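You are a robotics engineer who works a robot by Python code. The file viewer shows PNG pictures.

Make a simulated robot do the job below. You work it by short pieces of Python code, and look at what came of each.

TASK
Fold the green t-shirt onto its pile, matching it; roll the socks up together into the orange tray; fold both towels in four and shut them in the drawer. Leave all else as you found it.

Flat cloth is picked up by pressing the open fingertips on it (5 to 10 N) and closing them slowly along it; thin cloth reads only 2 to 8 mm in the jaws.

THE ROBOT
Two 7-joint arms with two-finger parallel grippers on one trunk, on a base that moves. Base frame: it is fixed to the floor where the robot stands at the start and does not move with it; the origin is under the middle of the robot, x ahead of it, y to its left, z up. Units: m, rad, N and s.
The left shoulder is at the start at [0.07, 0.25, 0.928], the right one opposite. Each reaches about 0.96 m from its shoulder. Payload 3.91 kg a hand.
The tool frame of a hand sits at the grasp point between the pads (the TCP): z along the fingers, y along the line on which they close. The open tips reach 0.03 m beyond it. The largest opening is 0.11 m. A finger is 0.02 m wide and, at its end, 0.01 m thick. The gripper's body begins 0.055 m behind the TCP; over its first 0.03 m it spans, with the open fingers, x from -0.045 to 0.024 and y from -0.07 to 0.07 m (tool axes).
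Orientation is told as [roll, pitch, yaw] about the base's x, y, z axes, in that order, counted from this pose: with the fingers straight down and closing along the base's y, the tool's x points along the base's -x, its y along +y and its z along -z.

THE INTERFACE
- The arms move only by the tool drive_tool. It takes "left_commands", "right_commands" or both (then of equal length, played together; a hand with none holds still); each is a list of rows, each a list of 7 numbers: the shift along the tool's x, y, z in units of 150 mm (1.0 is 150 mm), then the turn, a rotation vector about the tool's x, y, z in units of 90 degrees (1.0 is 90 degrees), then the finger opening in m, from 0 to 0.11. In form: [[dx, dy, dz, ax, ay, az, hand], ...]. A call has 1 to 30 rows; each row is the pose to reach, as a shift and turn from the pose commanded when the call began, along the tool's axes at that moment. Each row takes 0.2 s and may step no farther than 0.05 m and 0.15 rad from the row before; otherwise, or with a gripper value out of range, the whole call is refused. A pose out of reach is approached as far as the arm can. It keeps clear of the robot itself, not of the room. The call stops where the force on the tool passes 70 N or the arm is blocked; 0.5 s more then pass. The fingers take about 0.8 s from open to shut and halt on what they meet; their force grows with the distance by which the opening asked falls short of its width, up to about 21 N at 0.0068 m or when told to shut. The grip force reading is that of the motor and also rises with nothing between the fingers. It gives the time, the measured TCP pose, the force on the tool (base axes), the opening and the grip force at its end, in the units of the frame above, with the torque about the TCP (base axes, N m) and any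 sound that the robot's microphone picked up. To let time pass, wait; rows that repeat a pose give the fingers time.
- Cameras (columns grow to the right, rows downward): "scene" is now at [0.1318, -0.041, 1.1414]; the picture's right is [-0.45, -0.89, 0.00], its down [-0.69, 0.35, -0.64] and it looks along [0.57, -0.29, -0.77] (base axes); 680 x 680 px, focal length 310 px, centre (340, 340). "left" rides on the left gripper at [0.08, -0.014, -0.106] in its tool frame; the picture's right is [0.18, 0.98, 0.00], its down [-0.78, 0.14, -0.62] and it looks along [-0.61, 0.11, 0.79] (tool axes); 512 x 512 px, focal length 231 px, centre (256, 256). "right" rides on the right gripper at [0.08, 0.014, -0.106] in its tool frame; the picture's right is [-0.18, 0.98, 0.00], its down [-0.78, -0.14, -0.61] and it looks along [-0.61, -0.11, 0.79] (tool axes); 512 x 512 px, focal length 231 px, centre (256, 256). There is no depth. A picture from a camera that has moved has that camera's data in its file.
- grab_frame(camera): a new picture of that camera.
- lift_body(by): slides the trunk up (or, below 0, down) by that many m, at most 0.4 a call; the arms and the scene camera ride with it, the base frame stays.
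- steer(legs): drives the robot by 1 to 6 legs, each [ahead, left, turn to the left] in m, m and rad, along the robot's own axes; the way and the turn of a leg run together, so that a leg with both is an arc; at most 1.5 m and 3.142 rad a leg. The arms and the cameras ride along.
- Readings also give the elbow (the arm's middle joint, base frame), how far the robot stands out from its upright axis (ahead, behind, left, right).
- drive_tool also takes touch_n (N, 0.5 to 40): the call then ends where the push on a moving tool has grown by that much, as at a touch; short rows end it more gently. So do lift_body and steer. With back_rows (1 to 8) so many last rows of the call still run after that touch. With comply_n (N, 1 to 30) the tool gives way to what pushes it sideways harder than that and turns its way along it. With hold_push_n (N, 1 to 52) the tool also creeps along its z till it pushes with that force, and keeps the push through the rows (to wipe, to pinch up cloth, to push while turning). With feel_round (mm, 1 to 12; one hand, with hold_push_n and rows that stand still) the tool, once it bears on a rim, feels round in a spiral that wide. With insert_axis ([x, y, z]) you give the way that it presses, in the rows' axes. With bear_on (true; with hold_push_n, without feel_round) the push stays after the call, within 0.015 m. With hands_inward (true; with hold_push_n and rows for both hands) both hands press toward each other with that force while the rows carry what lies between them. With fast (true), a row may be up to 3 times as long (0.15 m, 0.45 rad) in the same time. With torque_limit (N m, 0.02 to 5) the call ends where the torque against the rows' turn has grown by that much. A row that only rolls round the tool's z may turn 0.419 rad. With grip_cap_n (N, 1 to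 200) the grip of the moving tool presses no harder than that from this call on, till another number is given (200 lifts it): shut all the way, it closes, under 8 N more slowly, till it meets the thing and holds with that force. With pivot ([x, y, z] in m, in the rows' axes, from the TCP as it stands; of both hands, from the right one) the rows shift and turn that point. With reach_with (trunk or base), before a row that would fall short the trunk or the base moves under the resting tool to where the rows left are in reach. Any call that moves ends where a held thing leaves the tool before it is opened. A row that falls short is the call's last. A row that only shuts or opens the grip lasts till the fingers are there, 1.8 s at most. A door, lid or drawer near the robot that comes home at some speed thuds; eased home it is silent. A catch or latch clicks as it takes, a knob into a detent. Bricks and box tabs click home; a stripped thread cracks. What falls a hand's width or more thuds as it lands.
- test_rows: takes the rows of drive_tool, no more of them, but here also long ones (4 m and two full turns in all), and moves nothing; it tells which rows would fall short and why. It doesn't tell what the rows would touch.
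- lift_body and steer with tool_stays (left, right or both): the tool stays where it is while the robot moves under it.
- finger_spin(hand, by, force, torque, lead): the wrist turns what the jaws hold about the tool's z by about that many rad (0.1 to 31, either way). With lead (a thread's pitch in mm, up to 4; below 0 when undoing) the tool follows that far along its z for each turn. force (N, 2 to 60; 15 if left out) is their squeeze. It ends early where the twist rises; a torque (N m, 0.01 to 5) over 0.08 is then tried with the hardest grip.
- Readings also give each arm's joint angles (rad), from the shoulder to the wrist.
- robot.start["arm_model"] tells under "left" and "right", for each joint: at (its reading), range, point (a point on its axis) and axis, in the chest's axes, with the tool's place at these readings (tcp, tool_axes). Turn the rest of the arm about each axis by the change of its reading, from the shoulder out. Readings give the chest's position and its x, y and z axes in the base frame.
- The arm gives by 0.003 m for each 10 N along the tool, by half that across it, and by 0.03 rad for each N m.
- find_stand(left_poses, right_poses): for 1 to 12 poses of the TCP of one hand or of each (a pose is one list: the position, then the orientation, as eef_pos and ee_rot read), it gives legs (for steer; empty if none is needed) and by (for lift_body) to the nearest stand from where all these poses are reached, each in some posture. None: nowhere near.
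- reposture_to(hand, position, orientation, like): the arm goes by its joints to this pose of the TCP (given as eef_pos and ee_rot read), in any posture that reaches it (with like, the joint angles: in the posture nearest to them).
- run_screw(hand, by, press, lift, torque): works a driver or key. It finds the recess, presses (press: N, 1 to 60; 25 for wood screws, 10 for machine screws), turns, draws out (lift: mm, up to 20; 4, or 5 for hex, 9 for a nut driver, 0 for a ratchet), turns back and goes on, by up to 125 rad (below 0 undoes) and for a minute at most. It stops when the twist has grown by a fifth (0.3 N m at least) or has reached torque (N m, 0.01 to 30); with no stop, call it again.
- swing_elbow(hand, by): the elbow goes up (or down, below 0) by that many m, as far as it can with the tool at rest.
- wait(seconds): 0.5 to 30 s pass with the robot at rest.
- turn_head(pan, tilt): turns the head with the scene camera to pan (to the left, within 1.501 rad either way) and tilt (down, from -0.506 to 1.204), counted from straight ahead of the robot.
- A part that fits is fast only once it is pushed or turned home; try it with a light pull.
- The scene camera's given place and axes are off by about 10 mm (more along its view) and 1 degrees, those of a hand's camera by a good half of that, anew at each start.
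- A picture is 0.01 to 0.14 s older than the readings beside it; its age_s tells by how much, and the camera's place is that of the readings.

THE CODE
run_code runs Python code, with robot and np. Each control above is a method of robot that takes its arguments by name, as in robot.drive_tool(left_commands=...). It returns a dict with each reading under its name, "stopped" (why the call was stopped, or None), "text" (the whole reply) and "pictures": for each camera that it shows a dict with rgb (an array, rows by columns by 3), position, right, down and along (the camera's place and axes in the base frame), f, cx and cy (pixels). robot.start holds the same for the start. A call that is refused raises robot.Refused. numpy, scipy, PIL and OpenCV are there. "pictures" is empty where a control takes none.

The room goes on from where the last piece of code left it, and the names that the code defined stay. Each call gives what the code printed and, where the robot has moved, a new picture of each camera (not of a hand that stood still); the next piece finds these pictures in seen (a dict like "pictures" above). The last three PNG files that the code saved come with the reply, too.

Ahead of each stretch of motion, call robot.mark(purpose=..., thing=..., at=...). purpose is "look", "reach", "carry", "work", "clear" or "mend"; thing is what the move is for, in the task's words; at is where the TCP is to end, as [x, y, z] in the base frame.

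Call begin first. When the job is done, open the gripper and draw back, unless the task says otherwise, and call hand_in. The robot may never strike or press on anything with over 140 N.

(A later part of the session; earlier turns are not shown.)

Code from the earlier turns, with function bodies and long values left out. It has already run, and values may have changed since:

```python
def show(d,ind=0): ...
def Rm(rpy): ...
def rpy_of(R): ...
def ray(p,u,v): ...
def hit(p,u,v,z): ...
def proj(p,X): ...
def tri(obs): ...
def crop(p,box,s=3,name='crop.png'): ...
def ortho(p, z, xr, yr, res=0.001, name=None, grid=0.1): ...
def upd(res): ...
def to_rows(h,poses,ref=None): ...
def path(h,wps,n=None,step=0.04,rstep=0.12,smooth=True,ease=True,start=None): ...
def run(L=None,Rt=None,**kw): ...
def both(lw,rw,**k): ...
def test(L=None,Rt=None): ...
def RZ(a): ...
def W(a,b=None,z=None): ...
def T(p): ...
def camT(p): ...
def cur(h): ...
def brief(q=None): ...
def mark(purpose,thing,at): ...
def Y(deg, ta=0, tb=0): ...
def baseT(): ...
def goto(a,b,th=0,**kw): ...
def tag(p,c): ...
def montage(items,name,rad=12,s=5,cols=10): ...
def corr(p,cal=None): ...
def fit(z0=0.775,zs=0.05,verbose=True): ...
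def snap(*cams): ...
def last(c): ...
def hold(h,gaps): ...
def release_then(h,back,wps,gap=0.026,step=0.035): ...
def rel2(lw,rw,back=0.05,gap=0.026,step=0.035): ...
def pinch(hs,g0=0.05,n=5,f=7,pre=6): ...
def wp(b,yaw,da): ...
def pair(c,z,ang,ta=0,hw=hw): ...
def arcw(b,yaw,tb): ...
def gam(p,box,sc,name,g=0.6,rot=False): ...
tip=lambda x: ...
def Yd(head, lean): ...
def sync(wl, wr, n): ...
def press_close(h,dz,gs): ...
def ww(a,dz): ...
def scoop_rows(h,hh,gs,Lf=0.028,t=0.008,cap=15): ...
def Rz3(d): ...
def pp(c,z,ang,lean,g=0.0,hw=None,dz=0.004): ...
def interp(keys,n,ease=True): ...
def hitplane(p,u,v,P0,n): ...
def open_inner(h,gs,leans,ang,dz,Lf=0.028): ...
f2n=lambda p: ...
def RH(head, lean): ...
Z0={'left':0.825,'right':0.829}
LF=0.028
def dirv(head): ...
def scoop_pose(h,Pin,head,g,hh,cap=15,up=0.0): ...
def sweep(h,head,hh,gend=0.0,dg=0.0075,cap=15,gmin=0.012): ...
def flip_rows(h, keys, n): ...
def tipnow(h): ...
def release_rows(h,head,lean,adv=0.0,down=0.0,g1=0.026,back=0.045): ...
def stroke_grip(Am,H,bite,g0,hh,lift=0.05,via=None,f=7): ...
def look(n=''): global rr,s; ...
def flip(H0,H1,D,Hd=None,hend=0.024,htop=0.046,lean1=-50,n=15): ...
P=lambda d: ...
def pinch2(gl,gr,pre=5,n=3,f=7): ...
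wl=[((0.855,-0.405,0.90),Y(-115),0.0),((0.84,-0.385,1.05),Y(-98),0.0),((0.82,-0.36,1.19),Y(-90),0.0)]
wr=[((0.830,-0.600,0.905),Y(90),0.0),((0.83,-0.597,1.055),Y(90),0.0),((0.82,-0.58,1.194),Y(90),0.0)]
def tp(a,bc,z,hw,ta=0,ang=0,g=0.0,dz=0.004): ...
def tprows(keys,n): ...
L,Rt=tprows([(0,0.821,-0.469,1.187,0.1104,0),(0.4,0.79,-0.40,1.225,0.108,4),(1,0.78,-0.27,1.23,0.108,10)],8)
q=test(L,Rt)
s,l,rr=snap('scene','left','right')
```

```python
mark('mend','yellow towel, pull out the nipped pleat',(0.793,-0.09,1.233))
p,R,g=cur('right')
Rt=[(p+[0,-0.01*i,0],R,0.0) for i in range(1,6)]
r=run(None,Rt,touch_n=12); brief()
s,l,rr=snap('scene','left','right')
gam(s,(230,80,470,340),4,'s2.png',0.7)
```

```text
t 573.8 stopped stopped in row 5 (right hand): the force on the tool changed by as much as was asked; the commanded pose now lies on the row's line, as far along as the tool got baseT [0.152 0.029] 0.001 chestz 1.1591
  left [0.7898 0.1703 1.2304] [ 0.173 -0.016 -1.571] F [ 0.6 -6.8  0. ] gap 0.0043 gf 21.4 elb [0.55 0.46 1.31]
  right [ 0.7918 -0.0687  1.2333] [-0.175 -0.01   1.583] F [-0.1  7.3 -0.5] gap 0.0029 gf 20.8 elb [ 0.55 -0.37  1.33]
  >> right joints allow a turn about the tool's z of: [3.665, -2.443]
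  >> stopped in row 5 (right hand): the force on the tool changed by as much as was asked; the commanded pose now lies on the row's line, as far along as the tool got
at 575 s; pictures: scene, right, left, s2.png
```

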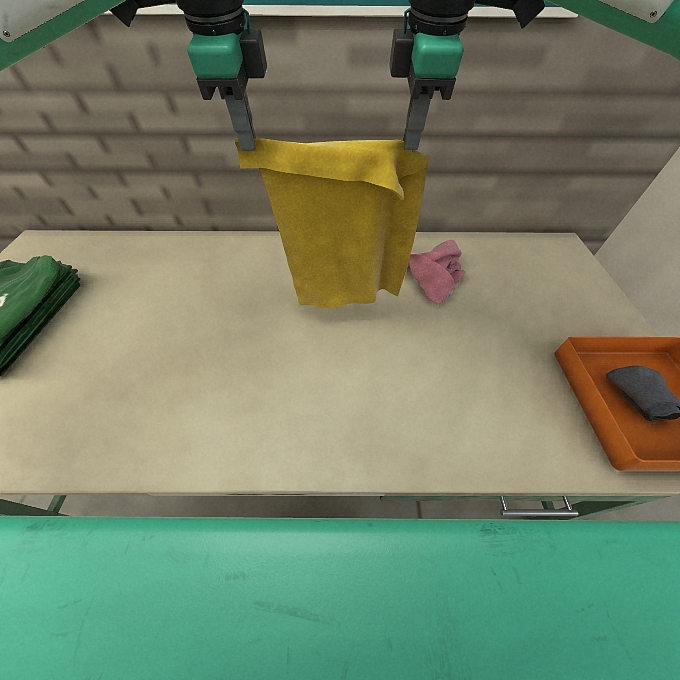

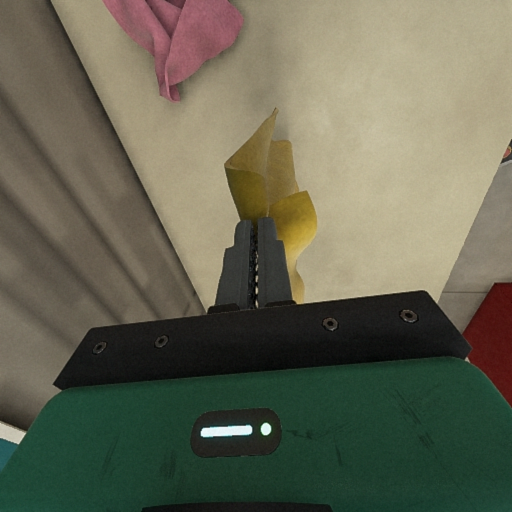

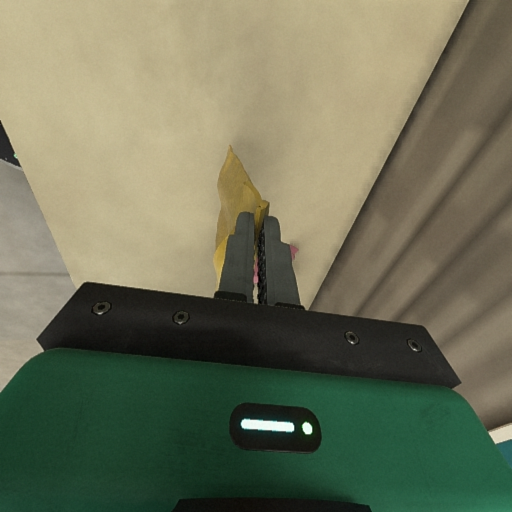

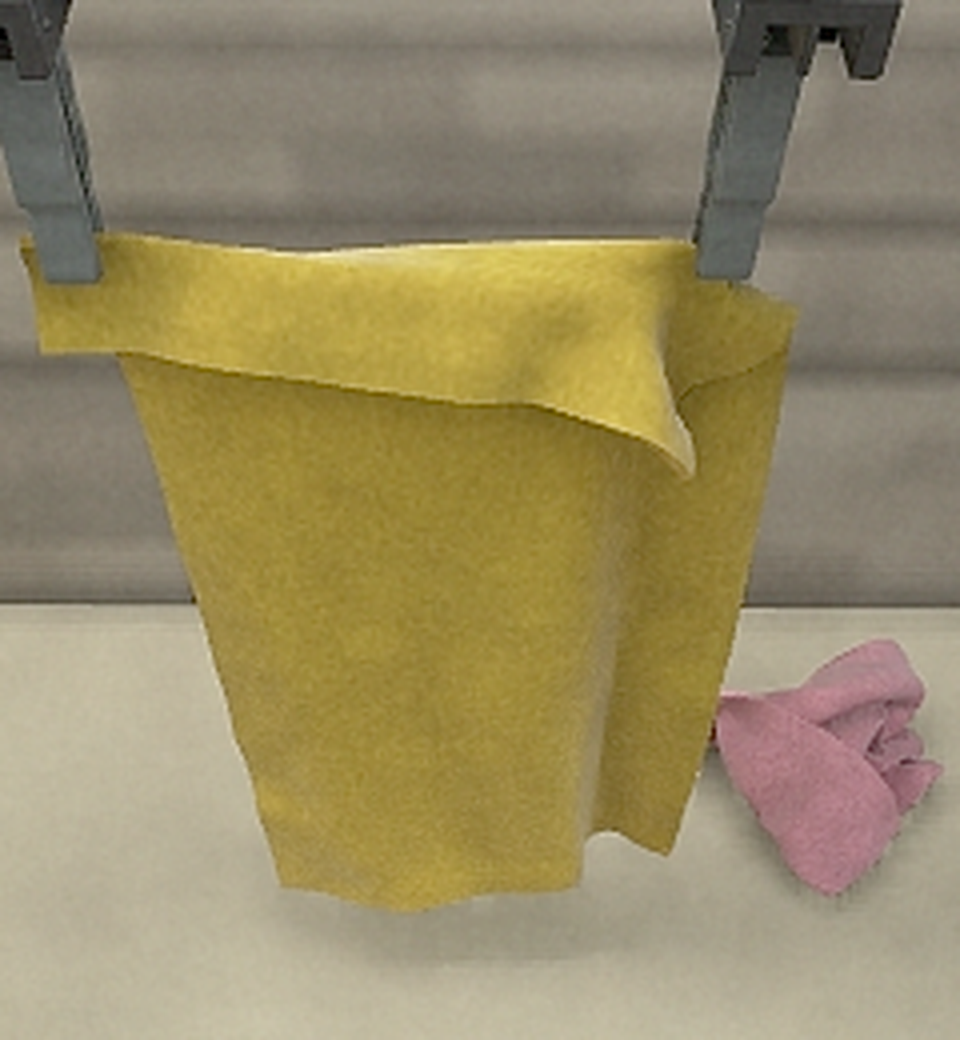

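```python
mark('work','yellow towel, spread it flat',(0.52,0.06,0.84))
L,Rt=tprows([(0,0.791,0.051,1.23,0.1195,10),(0.14,0.88,0.058,1.225,0.116,17),(0.26,0.945,0.06,1.17,0.116,22),(0.42,0.86,0.06,1.06,0.116,20),(0.72,0.67,0.06,0.91,0.116,12),(1,0.52,0.06,0.845,0.116,5)],27)
q=test(L,Rt); assert 'every row' in q['text']
run(L,Rt); brief()
s,l,rr=snap('scene','left','right')
ortho(s,0.804,(0.42,1.02),(-0.2,0.32),0.0006,'o.png',0.05)
```

```text
every row is in reach
t 581.4 stopped None baseT [0.152 0.029] 0.001 chestz 1.1595
  left [0.5211 0.1788 0.8449] [ 0.098 -0.002 -1.568] F [ 0.9 -5.3  0.2] gap 0.004 gf 20.6 elb [0.52 0.54 1.11]
  right [ 0.5215 -0.0584  0.8492] [-0.089  0.005  1.567] F [0.3 6.  0.3] gap 0.0025 gf 21.1 elb [ 0.58 -0.4   1.15]
  >> left joints allow a turn about the tool's z of: [3.316, -3.142]
  >> right joints allow a turn about the tool's z of: [2.967, -3.491]
at 581 s; pictures: scene, right, left, o.png
```

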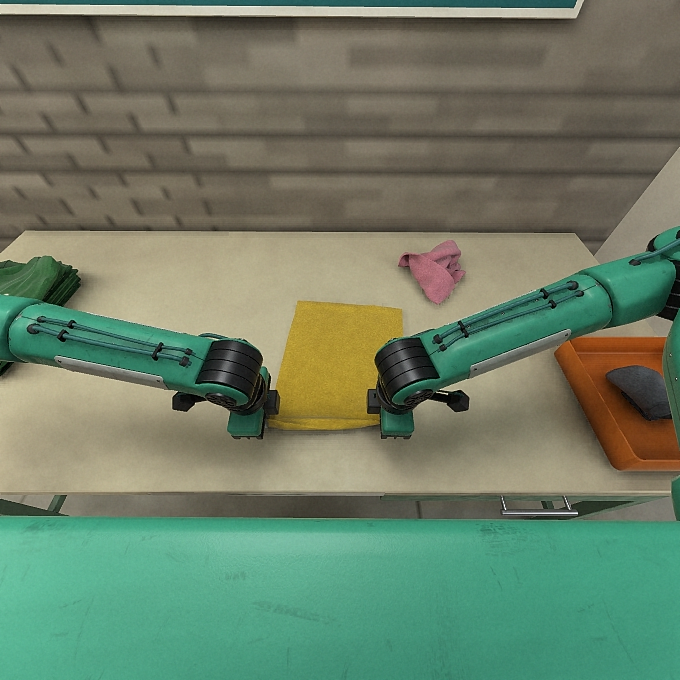

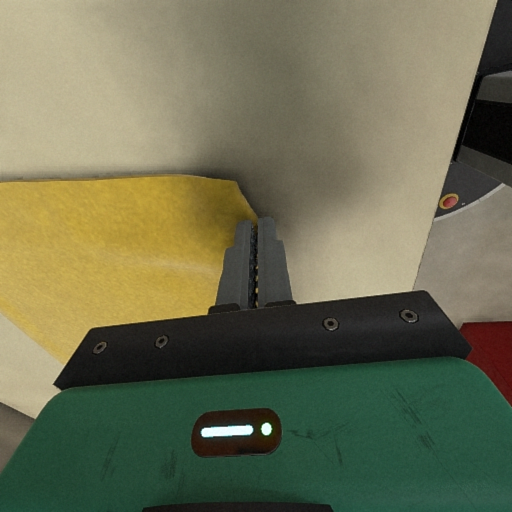

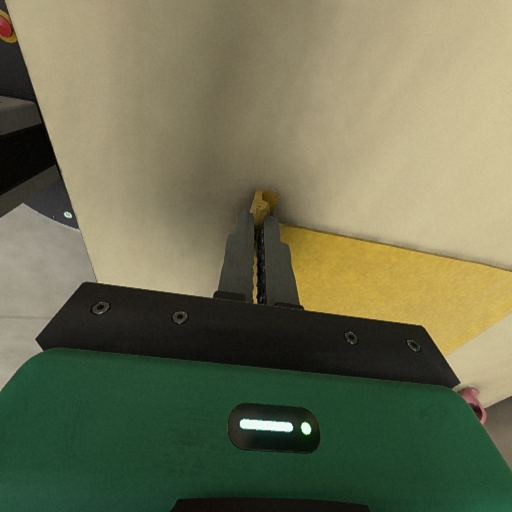

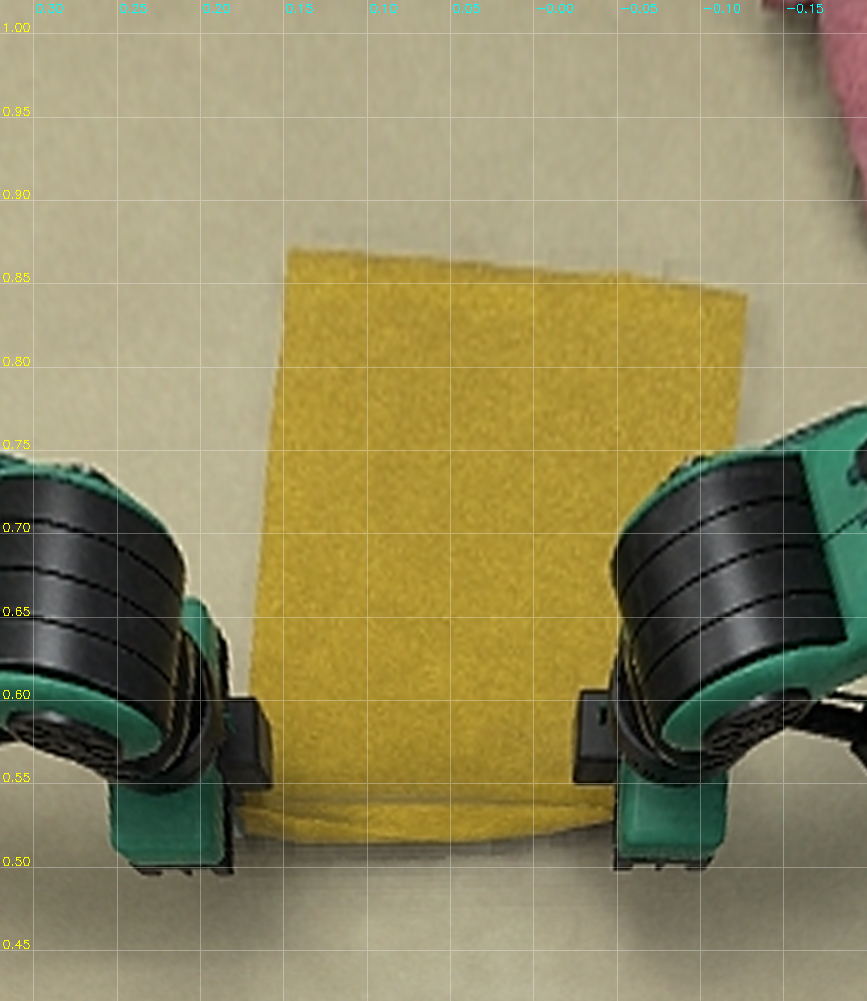

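```python
mark('clear','yellow towel',(0.53,0.06,0.88))
pl,Rl,_=cur('left'); pr,Rr_,_=cur('right')
run([(pl+[0,-0.005,0],Rl,0.016),(pl+[0,-0.005,0.003],Rl,0.032)],[(pr+[0,0.005,0],Rr_,0.016),(pr+[0,0.005,0.003],Rr_,0.032)])
cL=np.array([0.871,0.147]); cR=np.array([0.843,-0.128])
e=(cR-cL)/np.linalg.norm(cR-cL); n=np.array([e[1],-e[0]]); print(e,n)
PL=cL+0.02*e+0.025*n; PR=cR-0.02*e+0.025*n
mark('reach','yellow towel, far corners',(0.83,0.012,0.835))
wl=[(pl+[0.0,-0.005,0.045],Rl,0.033),((0.68,0.15,0.905),Y(-93),0.033),(np.r_[PL,0.865],Y(-96),0.033)]
wr=[(pr+[0.0,0.005,0.045],Rr_,0.033),((0.67,-0.085,0.909),Y(87),0.033),(np.r_[PR,0.869],Y(84),0.033)]
L,Rt=both(wl,wr,step=0.04)
q=test(L,Rt); assert 'every row' in q['text']
run(L,Rt); brief()
s,l,rr=snap('scene','left','right')
ortho(s,0.804,(0.42,1.02),(-0.2,0.32),0.0006,'o.png',0.05)
ortho(l,0.803,(0.76,0.92),(0.05,0.21),0.0004,'ol.png',0.02)
ortho(rr,0.803,(0.74,0.90),(-0.19,-0.03),0.0004,'or.png',0.02)
print(PL,PR)
```

```text
[-0.10129448 -0.99485649] [-0.99485649  0.10129448]
every row is in reach
t 585.1 stopped None baseT [0.152 0.029] 0.001 chestz 1.1599
  left [0.8433 0.1296 0.8662] [ 0.002  0.    -1.676] F [0.9 0.2 0.1] gap 0.032 gf 0.1 elb [0.6  0.4  1.13]
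  right [ 0.8203 -0.1043  0.8696] [-0.     0.002  1.472] F [-0.4  0.5  0.1] gap 0.0317 gf 0.1 elb [ 0.59 -0.38  1.16]
  >> left joints allow a turn about the tool's z of: [2.094, -3.665]
  >> right joints allow a turn about the tool's z of: [3.491, -2.443]
[0.8441027  0.12963523] [ 0.82015448 -0.10557051]
at 585 s; pictures: scene, right, left, o.png, ol.png, or.png
```

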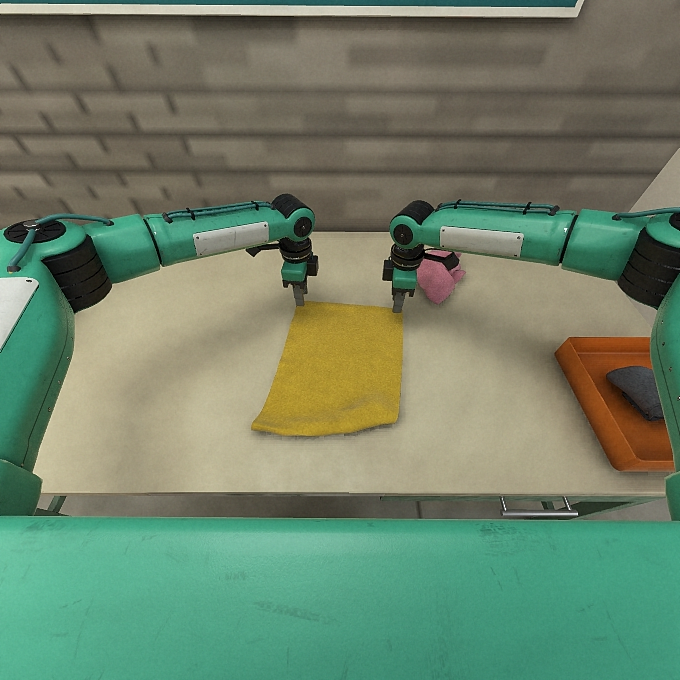

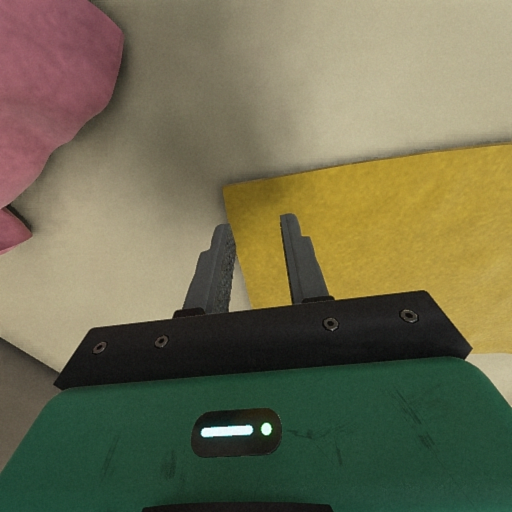

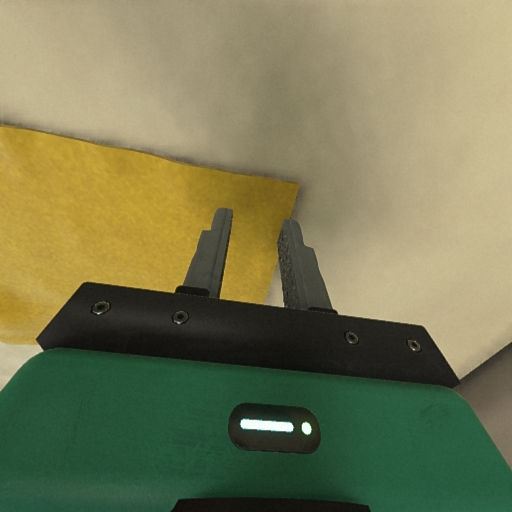

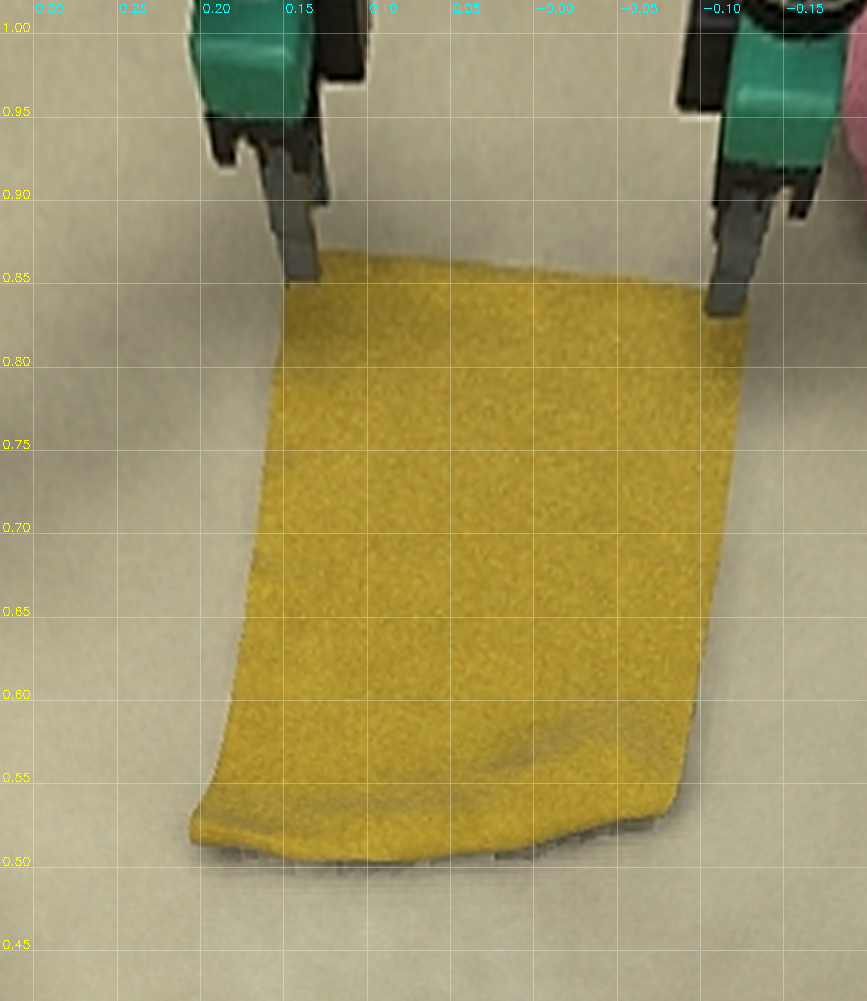

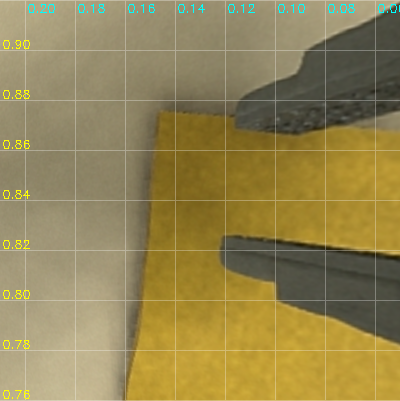

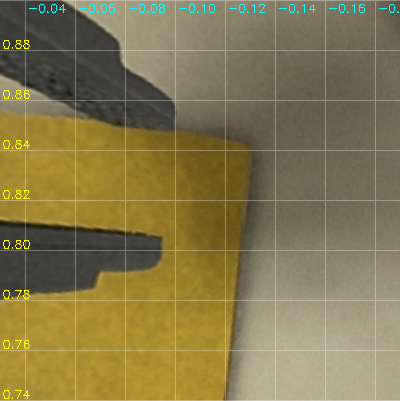

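```python
PL=np.array([0.848,0.129]); PR=np.array([0.819,-0.1075])
L,Rt=both([(np.r_[PL,0.832],Y(-96),0.033)],[(np.r_[PR,0.835],Y(84),0.033)],step=0.02)
run(L,Rt)
pinch2(0.033,0.033,pre=4,n=3); brief()
s,l,rr=snap('scene','left','right')
gam(l,(190,140,330,320),4,'l2.png',0.7,True)
gam(rr,(190,140,330,320),4,'r2.png',0.7,True)
```

```text
t 588.9 stopped None baseT [0.152 0.029] 0.001 chestz 1.1599
  left [0.8482 0.1287 0.8284] [ 0.002 -0.003 -1.671] F [ 1.1 -0.5  5.9] gap 0.0043 gf 20.2 elb [0.6  0.4  1.11]
  right [ 0.8187 -0.1073  0.8316] [-0.005  0.002  1.464] F [-0.8 -0.5  8.7] gap 0.0043 gf 21.5 elb [ 0.59 -0.38  1.14]
  >> left joints allow a turn about the tool's z of: [2.094, -3.84]
  >> right joints allow a turn about the tool's z of: [3.491, -2.443]
at 589 s; pictures: scene, right, left, l2.png, r2.png
```

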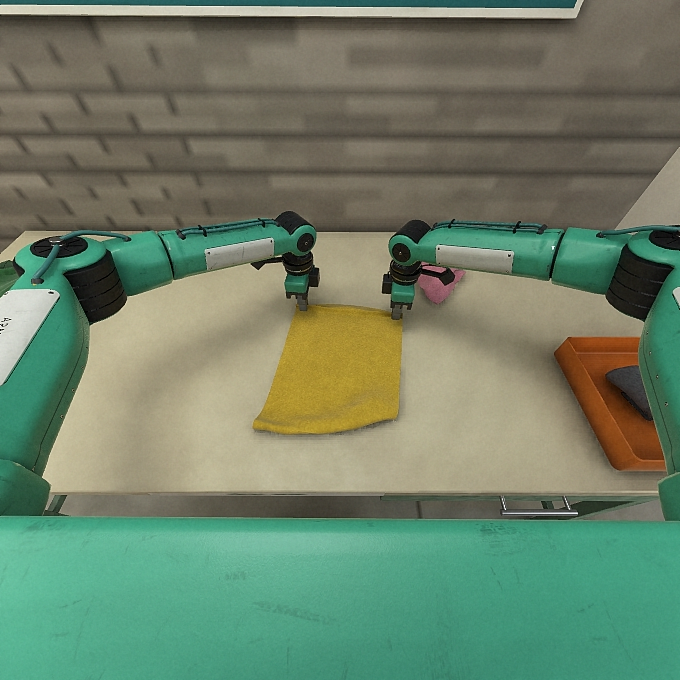

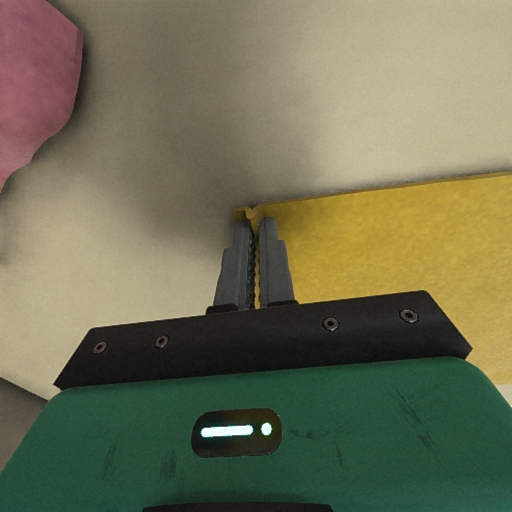

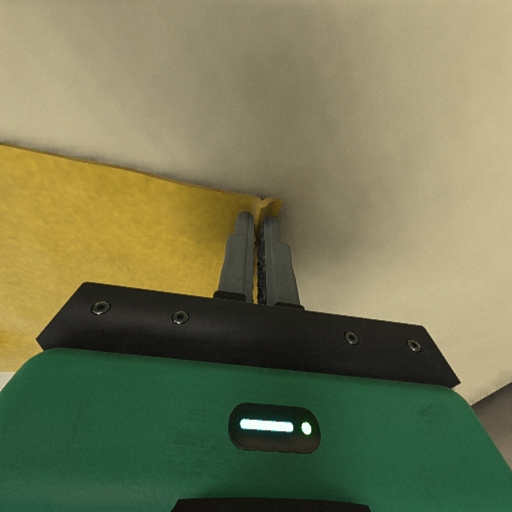

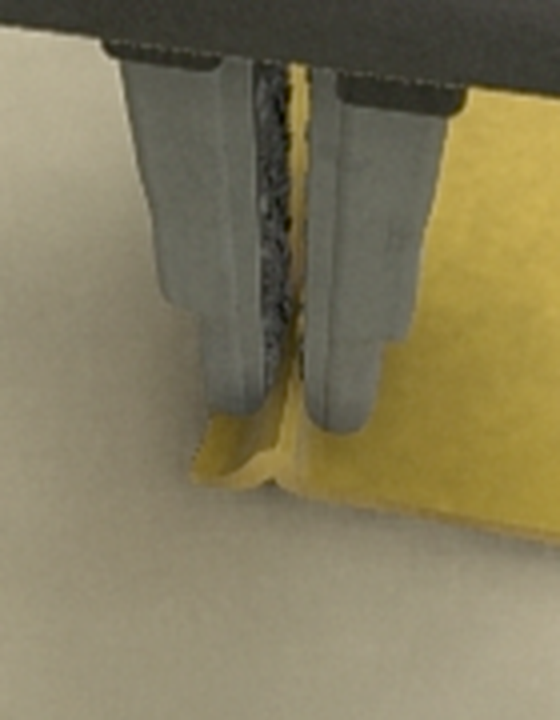

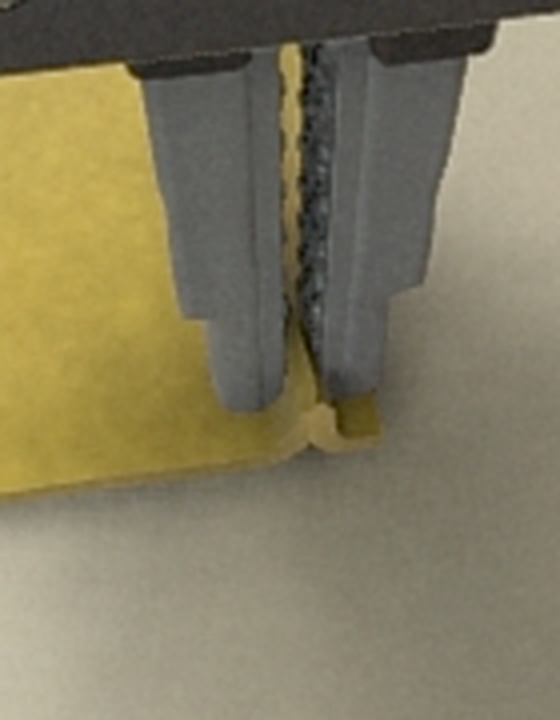

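```python
mark('work','yellow towel, first fold',(0.60,0.02,0.84))
L,Rt=tprows([(0,0.8335,0.0107,0.8284,0.119,0,-6.5),(0.35,0.85,0.010,0.89,0.119,0,-5),(1,0.85,0.010,1.02,0.119,3,-1)],10)
run(L,Rt); brief()
s,l,rr=snap('scene','left','right')
ortho(s,0.803,(0.42,1.02),(-0.2,0.32),0.0006,'o.png',0.05)
```

```text
t 591.4 stopped None baseT [0.152 0.029] 0.001 chestz 1.1589
  left [0.8519 0.1283 1.0159] [ 0.049  0.005 -1.593] F [ 1.3 -0.5  0.2] gap 0.0043 gf 21.0 elb [0.6  0.41 1.2 ]
  right [ 0.8485 -0.1104  1.021 ] [-0.049  0.     1.556] F [-0.5  0.7  0.1] gap 0.0043 gf 21.5 elb [ 0.58 -0.38  1.23]
  >> left joints allow a turn about the tool's z of: [2.269, -3.665]
  >> right joints allow a turn about the tool's z of: [3.665, -2.269]
at 592 s; pictures: scene, right, left, o.png
```

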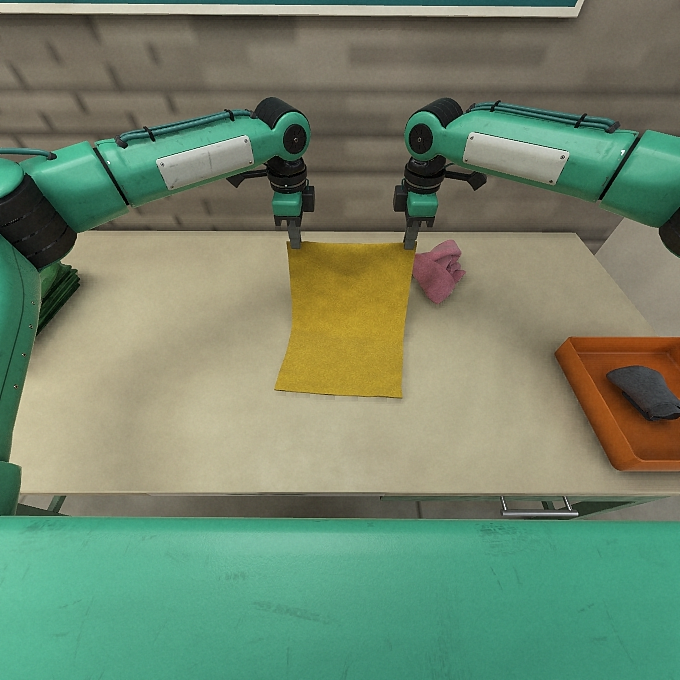

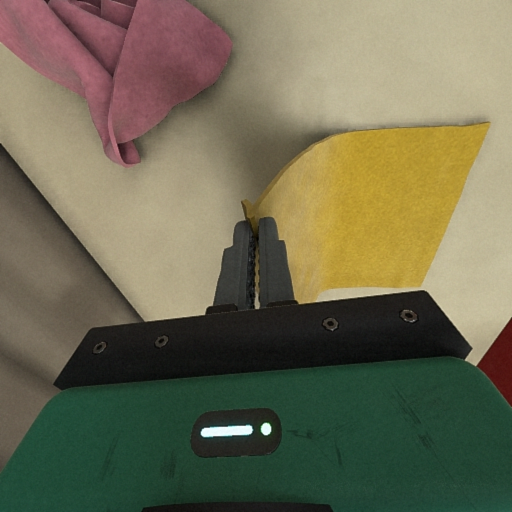

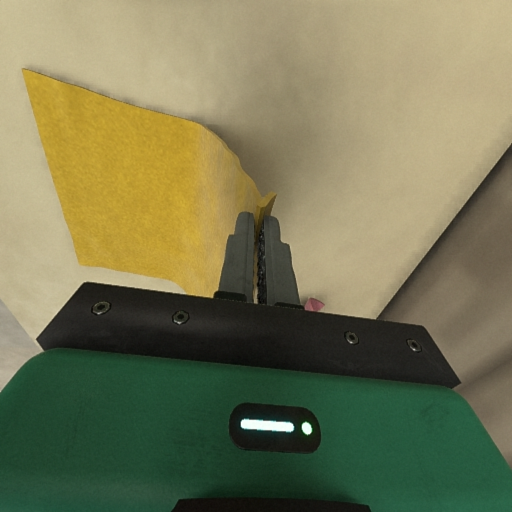

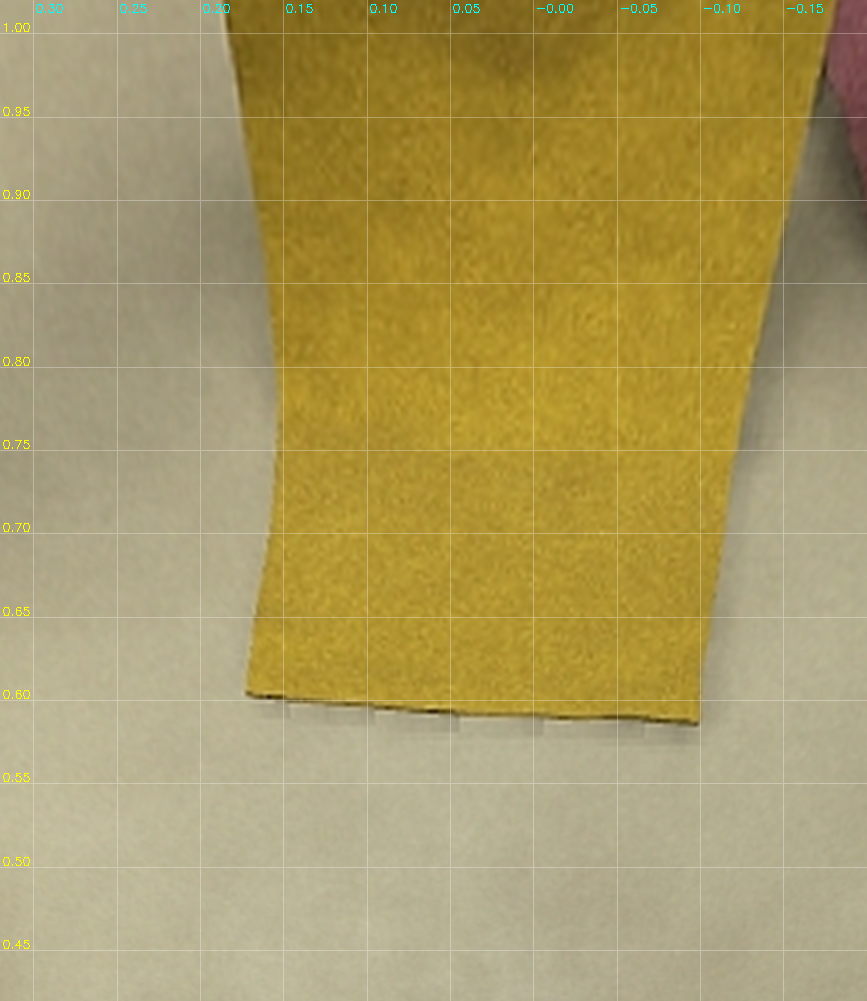

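```python
nl=hit(l,23,69,0.803); nr=hit(rr,489,122,0.803); print(nl,nr,hit(s,275,389.5,0.803),hit(s,402,398,0.803))
NL=np.array([0.604,0.172]); NR=np.array([0.586,-0.099])
cN=(NL+NR)/2; ang=-4.5; d=dirv(ang)[:2]
def tipkey(t,tipxy,h,hw,ta,ang):
    c=np.array(tipxy)-LF*np.sin(np.radians(ta))*dirv(ang)[:2]
    return (t,c[0],c[1],Z0['left']-LF+h+LF*np.cos(np.radians(ta)),hw,ta,ang)
keys=[(0,0.850,0.009,1.016,0.119,3,-1),tipkey(0.28,cN+0.19*d,0.175,0.1185,12,-4),tipkey(0.65,cN+0.105*d,0.095,0.118,26,ang),tipkey(1,cN+0.040*d,0.016,0.1175,36,ang)]
L,Rt=tprows(keys,15)
q=test(L,Rt); assert 'every row' in q['text']
run(L,Rt); brief()
s,l,rr=snap('scene','left','right')
gam(l,(130,90,400,330),4,'l2.png',0.7,True)
gam(rr,(130,90,400,330),4,'r2.png',0.7,True)
```

```text
[0.61044897 0.17199436 0.803     ] [ 0.58723115 -0.09990492  0.803     ] [0.60427372 0.17095335 0.803     ] [ 0.58684197 -0.09868452  0.803     ]
every row is in reach
t 595.5 stopped None baseT [0.152 0.029] 0.001 chestz 1.1589
  left [0.6275 0.1511 0.8362] [ 0.634  0.002 -1.651] F [ 1.3 -0.1  0.2] gap 0.004 gf 21.3 elb [0.54 0.52 1.09]
  right [ 0.6092 -0.0801  0.8398] [-0.627 -0.002  1.492] F [-1.1  0.1  1.4] gap 0.0043 gf 21.2 elb [ 0.58 -0.4   1.14]
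  >> left joints allow a turn about the tool's z of: [3.665, -4.363]
  >> right joints allow a turn about the tool's z of: [4.189, -4.014]
at 595 s; pictures: scene, right, left, l2.png, r2.png
```

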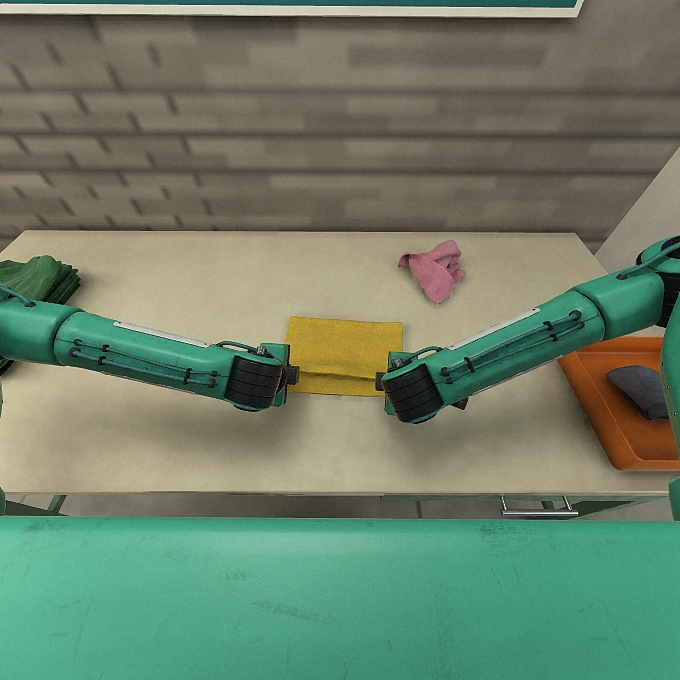

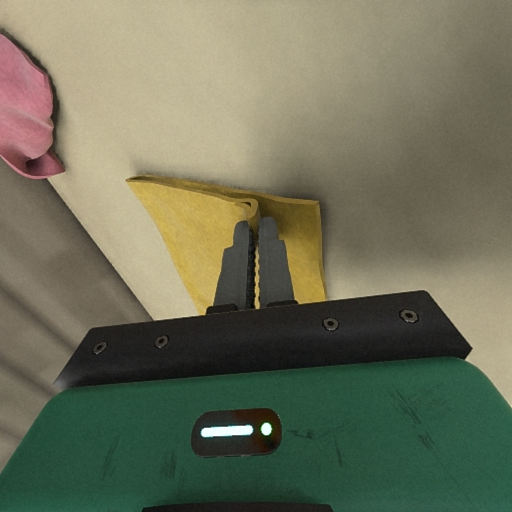

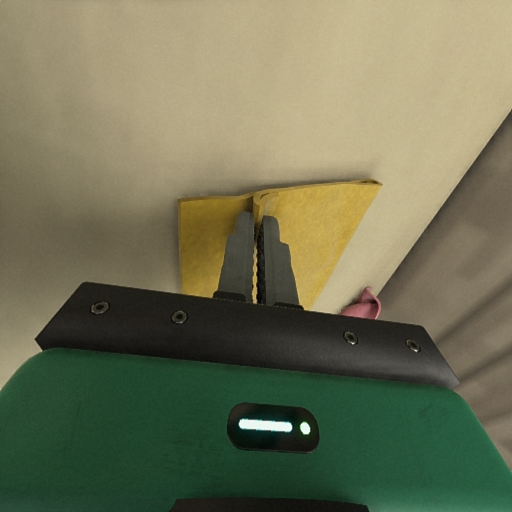

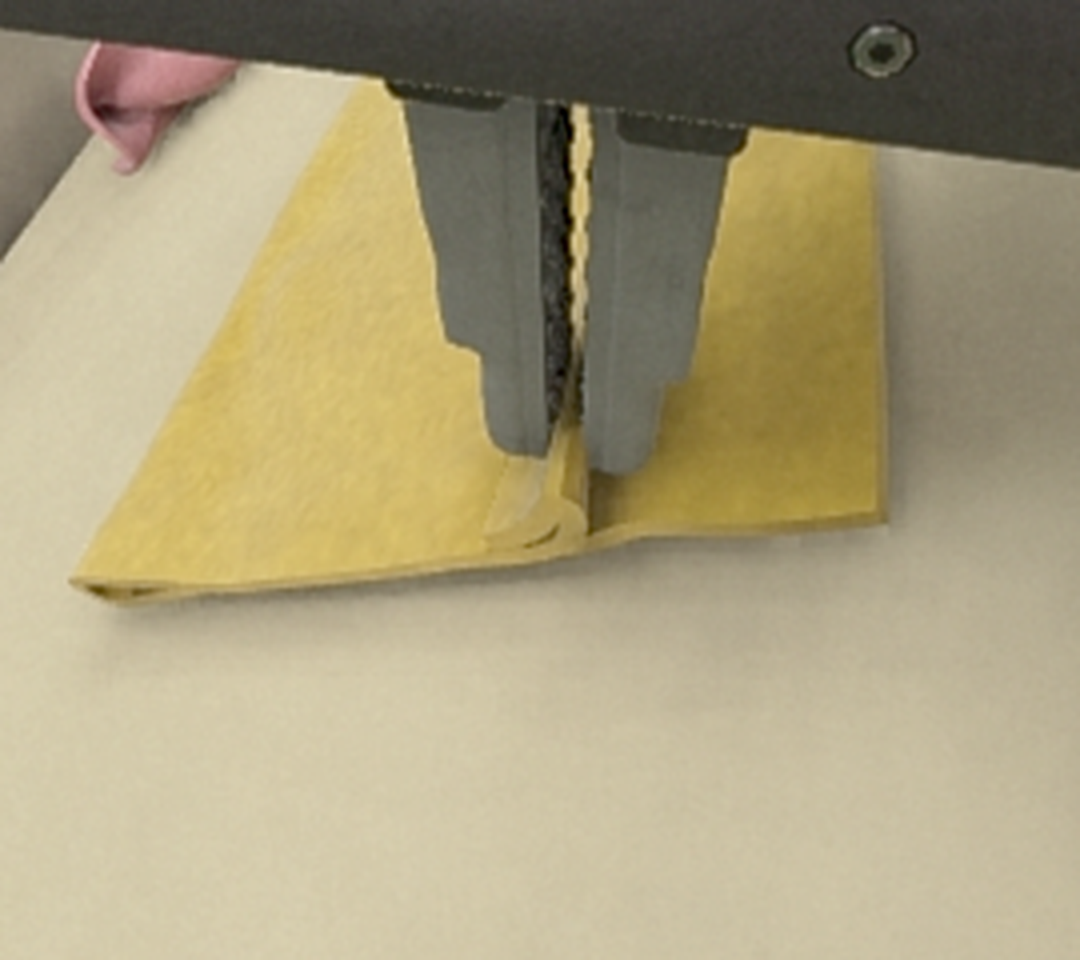

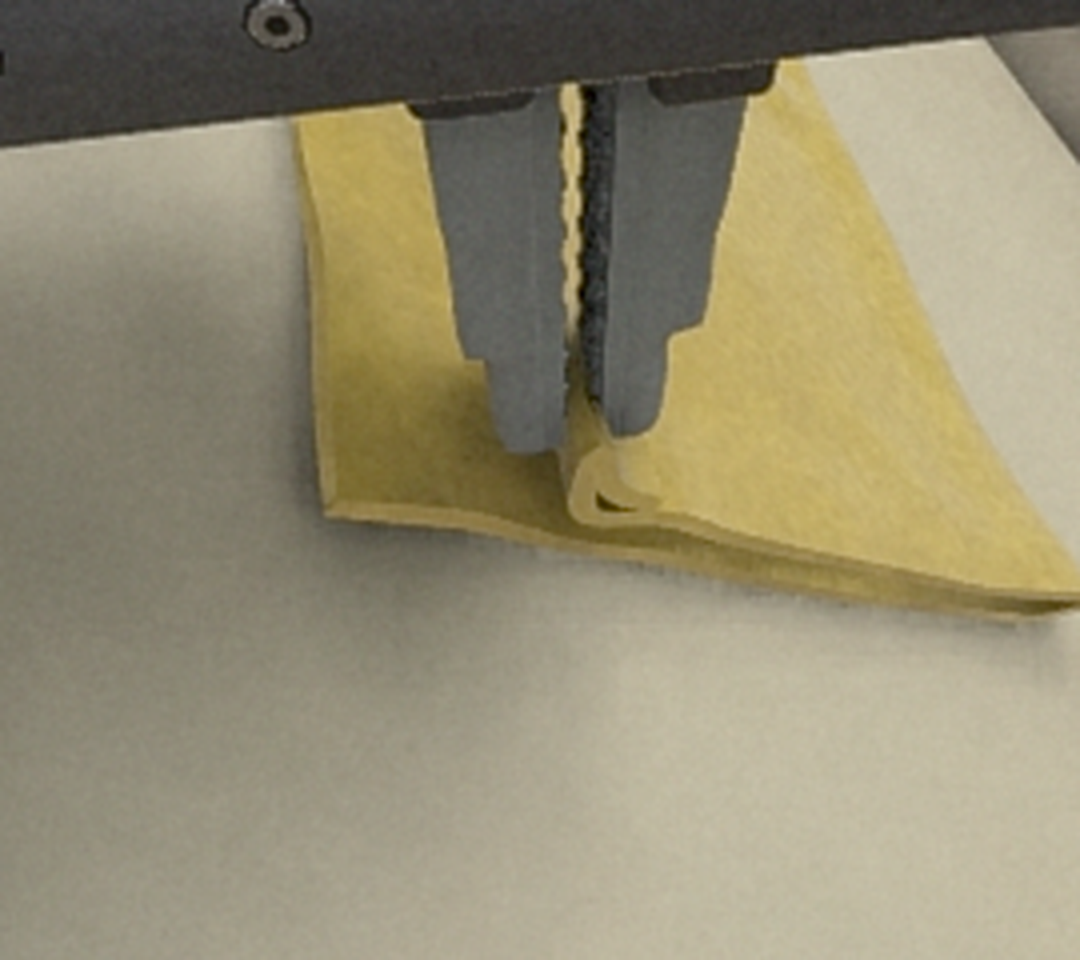

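```python
print('R corner',np.round(hit(rr,318.75,201.25,0.803),3),'apex',np.round(hit(rr,257.5,205,0.815),3),'fold',np.round(hit(rr,127,179,0.81),3))
print('L corner',np.round(hit(l,178.5,199.5,0.803),3),'apex',np.round(hit(l,253.5,199,0.815),3),'fold',np.round(hit(l,382,184,0.81),3))
def rel_pair(adv,g1=0.024,back=0.04,dirh=None):
    out=[]
    for h in ('left','right'):
        p,R,g=cur(h); zt=R[:,2]
        d=-np.array([zt[0],zt[1],0]); d/=np.linalg.norm(d)
        y=R[:,1]*(1 if R[2,1]>0 else -1)   # toward the upper finger
        p1=p+adv*d
        rows=[(p1,R,0.0)] if adv else []
        for gg in (0.014,g1): rows.append((p1+(gg-g)/2*y,R,gg))
        p2=rows[-1][0]
        rows+= [(p2+0.012*d+[0,0,0.002],R,g1),(p2+0.027*d+[0,0,0.010],R,g1),(p2+0.04*d+[0,0,0.035],R,g1)]
        out.append(rows)
    return out
mark('clear','yellow towel',(0.57,0.04,0.88))
L,Rt=rel_pair(0.009)
run(L,Rt); brief()
s,l,rr=snap('scene','left','right')
gam(l,(130,90,400,330),4,'l2.png',0.7,True)
gam(rr,(130,90,400,330),4,'r2.png',0.7,True)
ortho(s,0.806,(0.5,0.9),(-0.2,0.28),0.0005,'o.png',0.05)
```

```text
R corner [ 0.588 -0.101  0.803] apex [ 0.623 -0.103  0.815] fold [ 0.793 -0.12   0.81 ]
L corner [0.599 0.172 0.803] apex [0.64  0.17  0.815] fold [0.813 0.15  0.81 ]
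t 597.1 stopped None baseT [0.152 0.029] 0.001 chestz 1.1589
  left [0.587  0.1547 0.8759] [ 0.63   0.    -1.645] F [ 0.8  0.  -0.3] gap 0.0241 gf 0.1 elb [0.54 0.52 1.11]
  right [ 0.568  -0.0777  0.8801] [-0.625 -0.002  1.493] F [-0.5  0.7  0.3] gap 0.0241 gf 0.1 elb [ 0.58 -0.4   1.15]
  >> left joints allow a turn about the tool's z of: [3.84, -4.538]
  >> right joints allow a turn about the tool's z of: [3.316, -4.189]
at 597 s; pictures: scene, right, left, l2.png, r2.png, o.png
```

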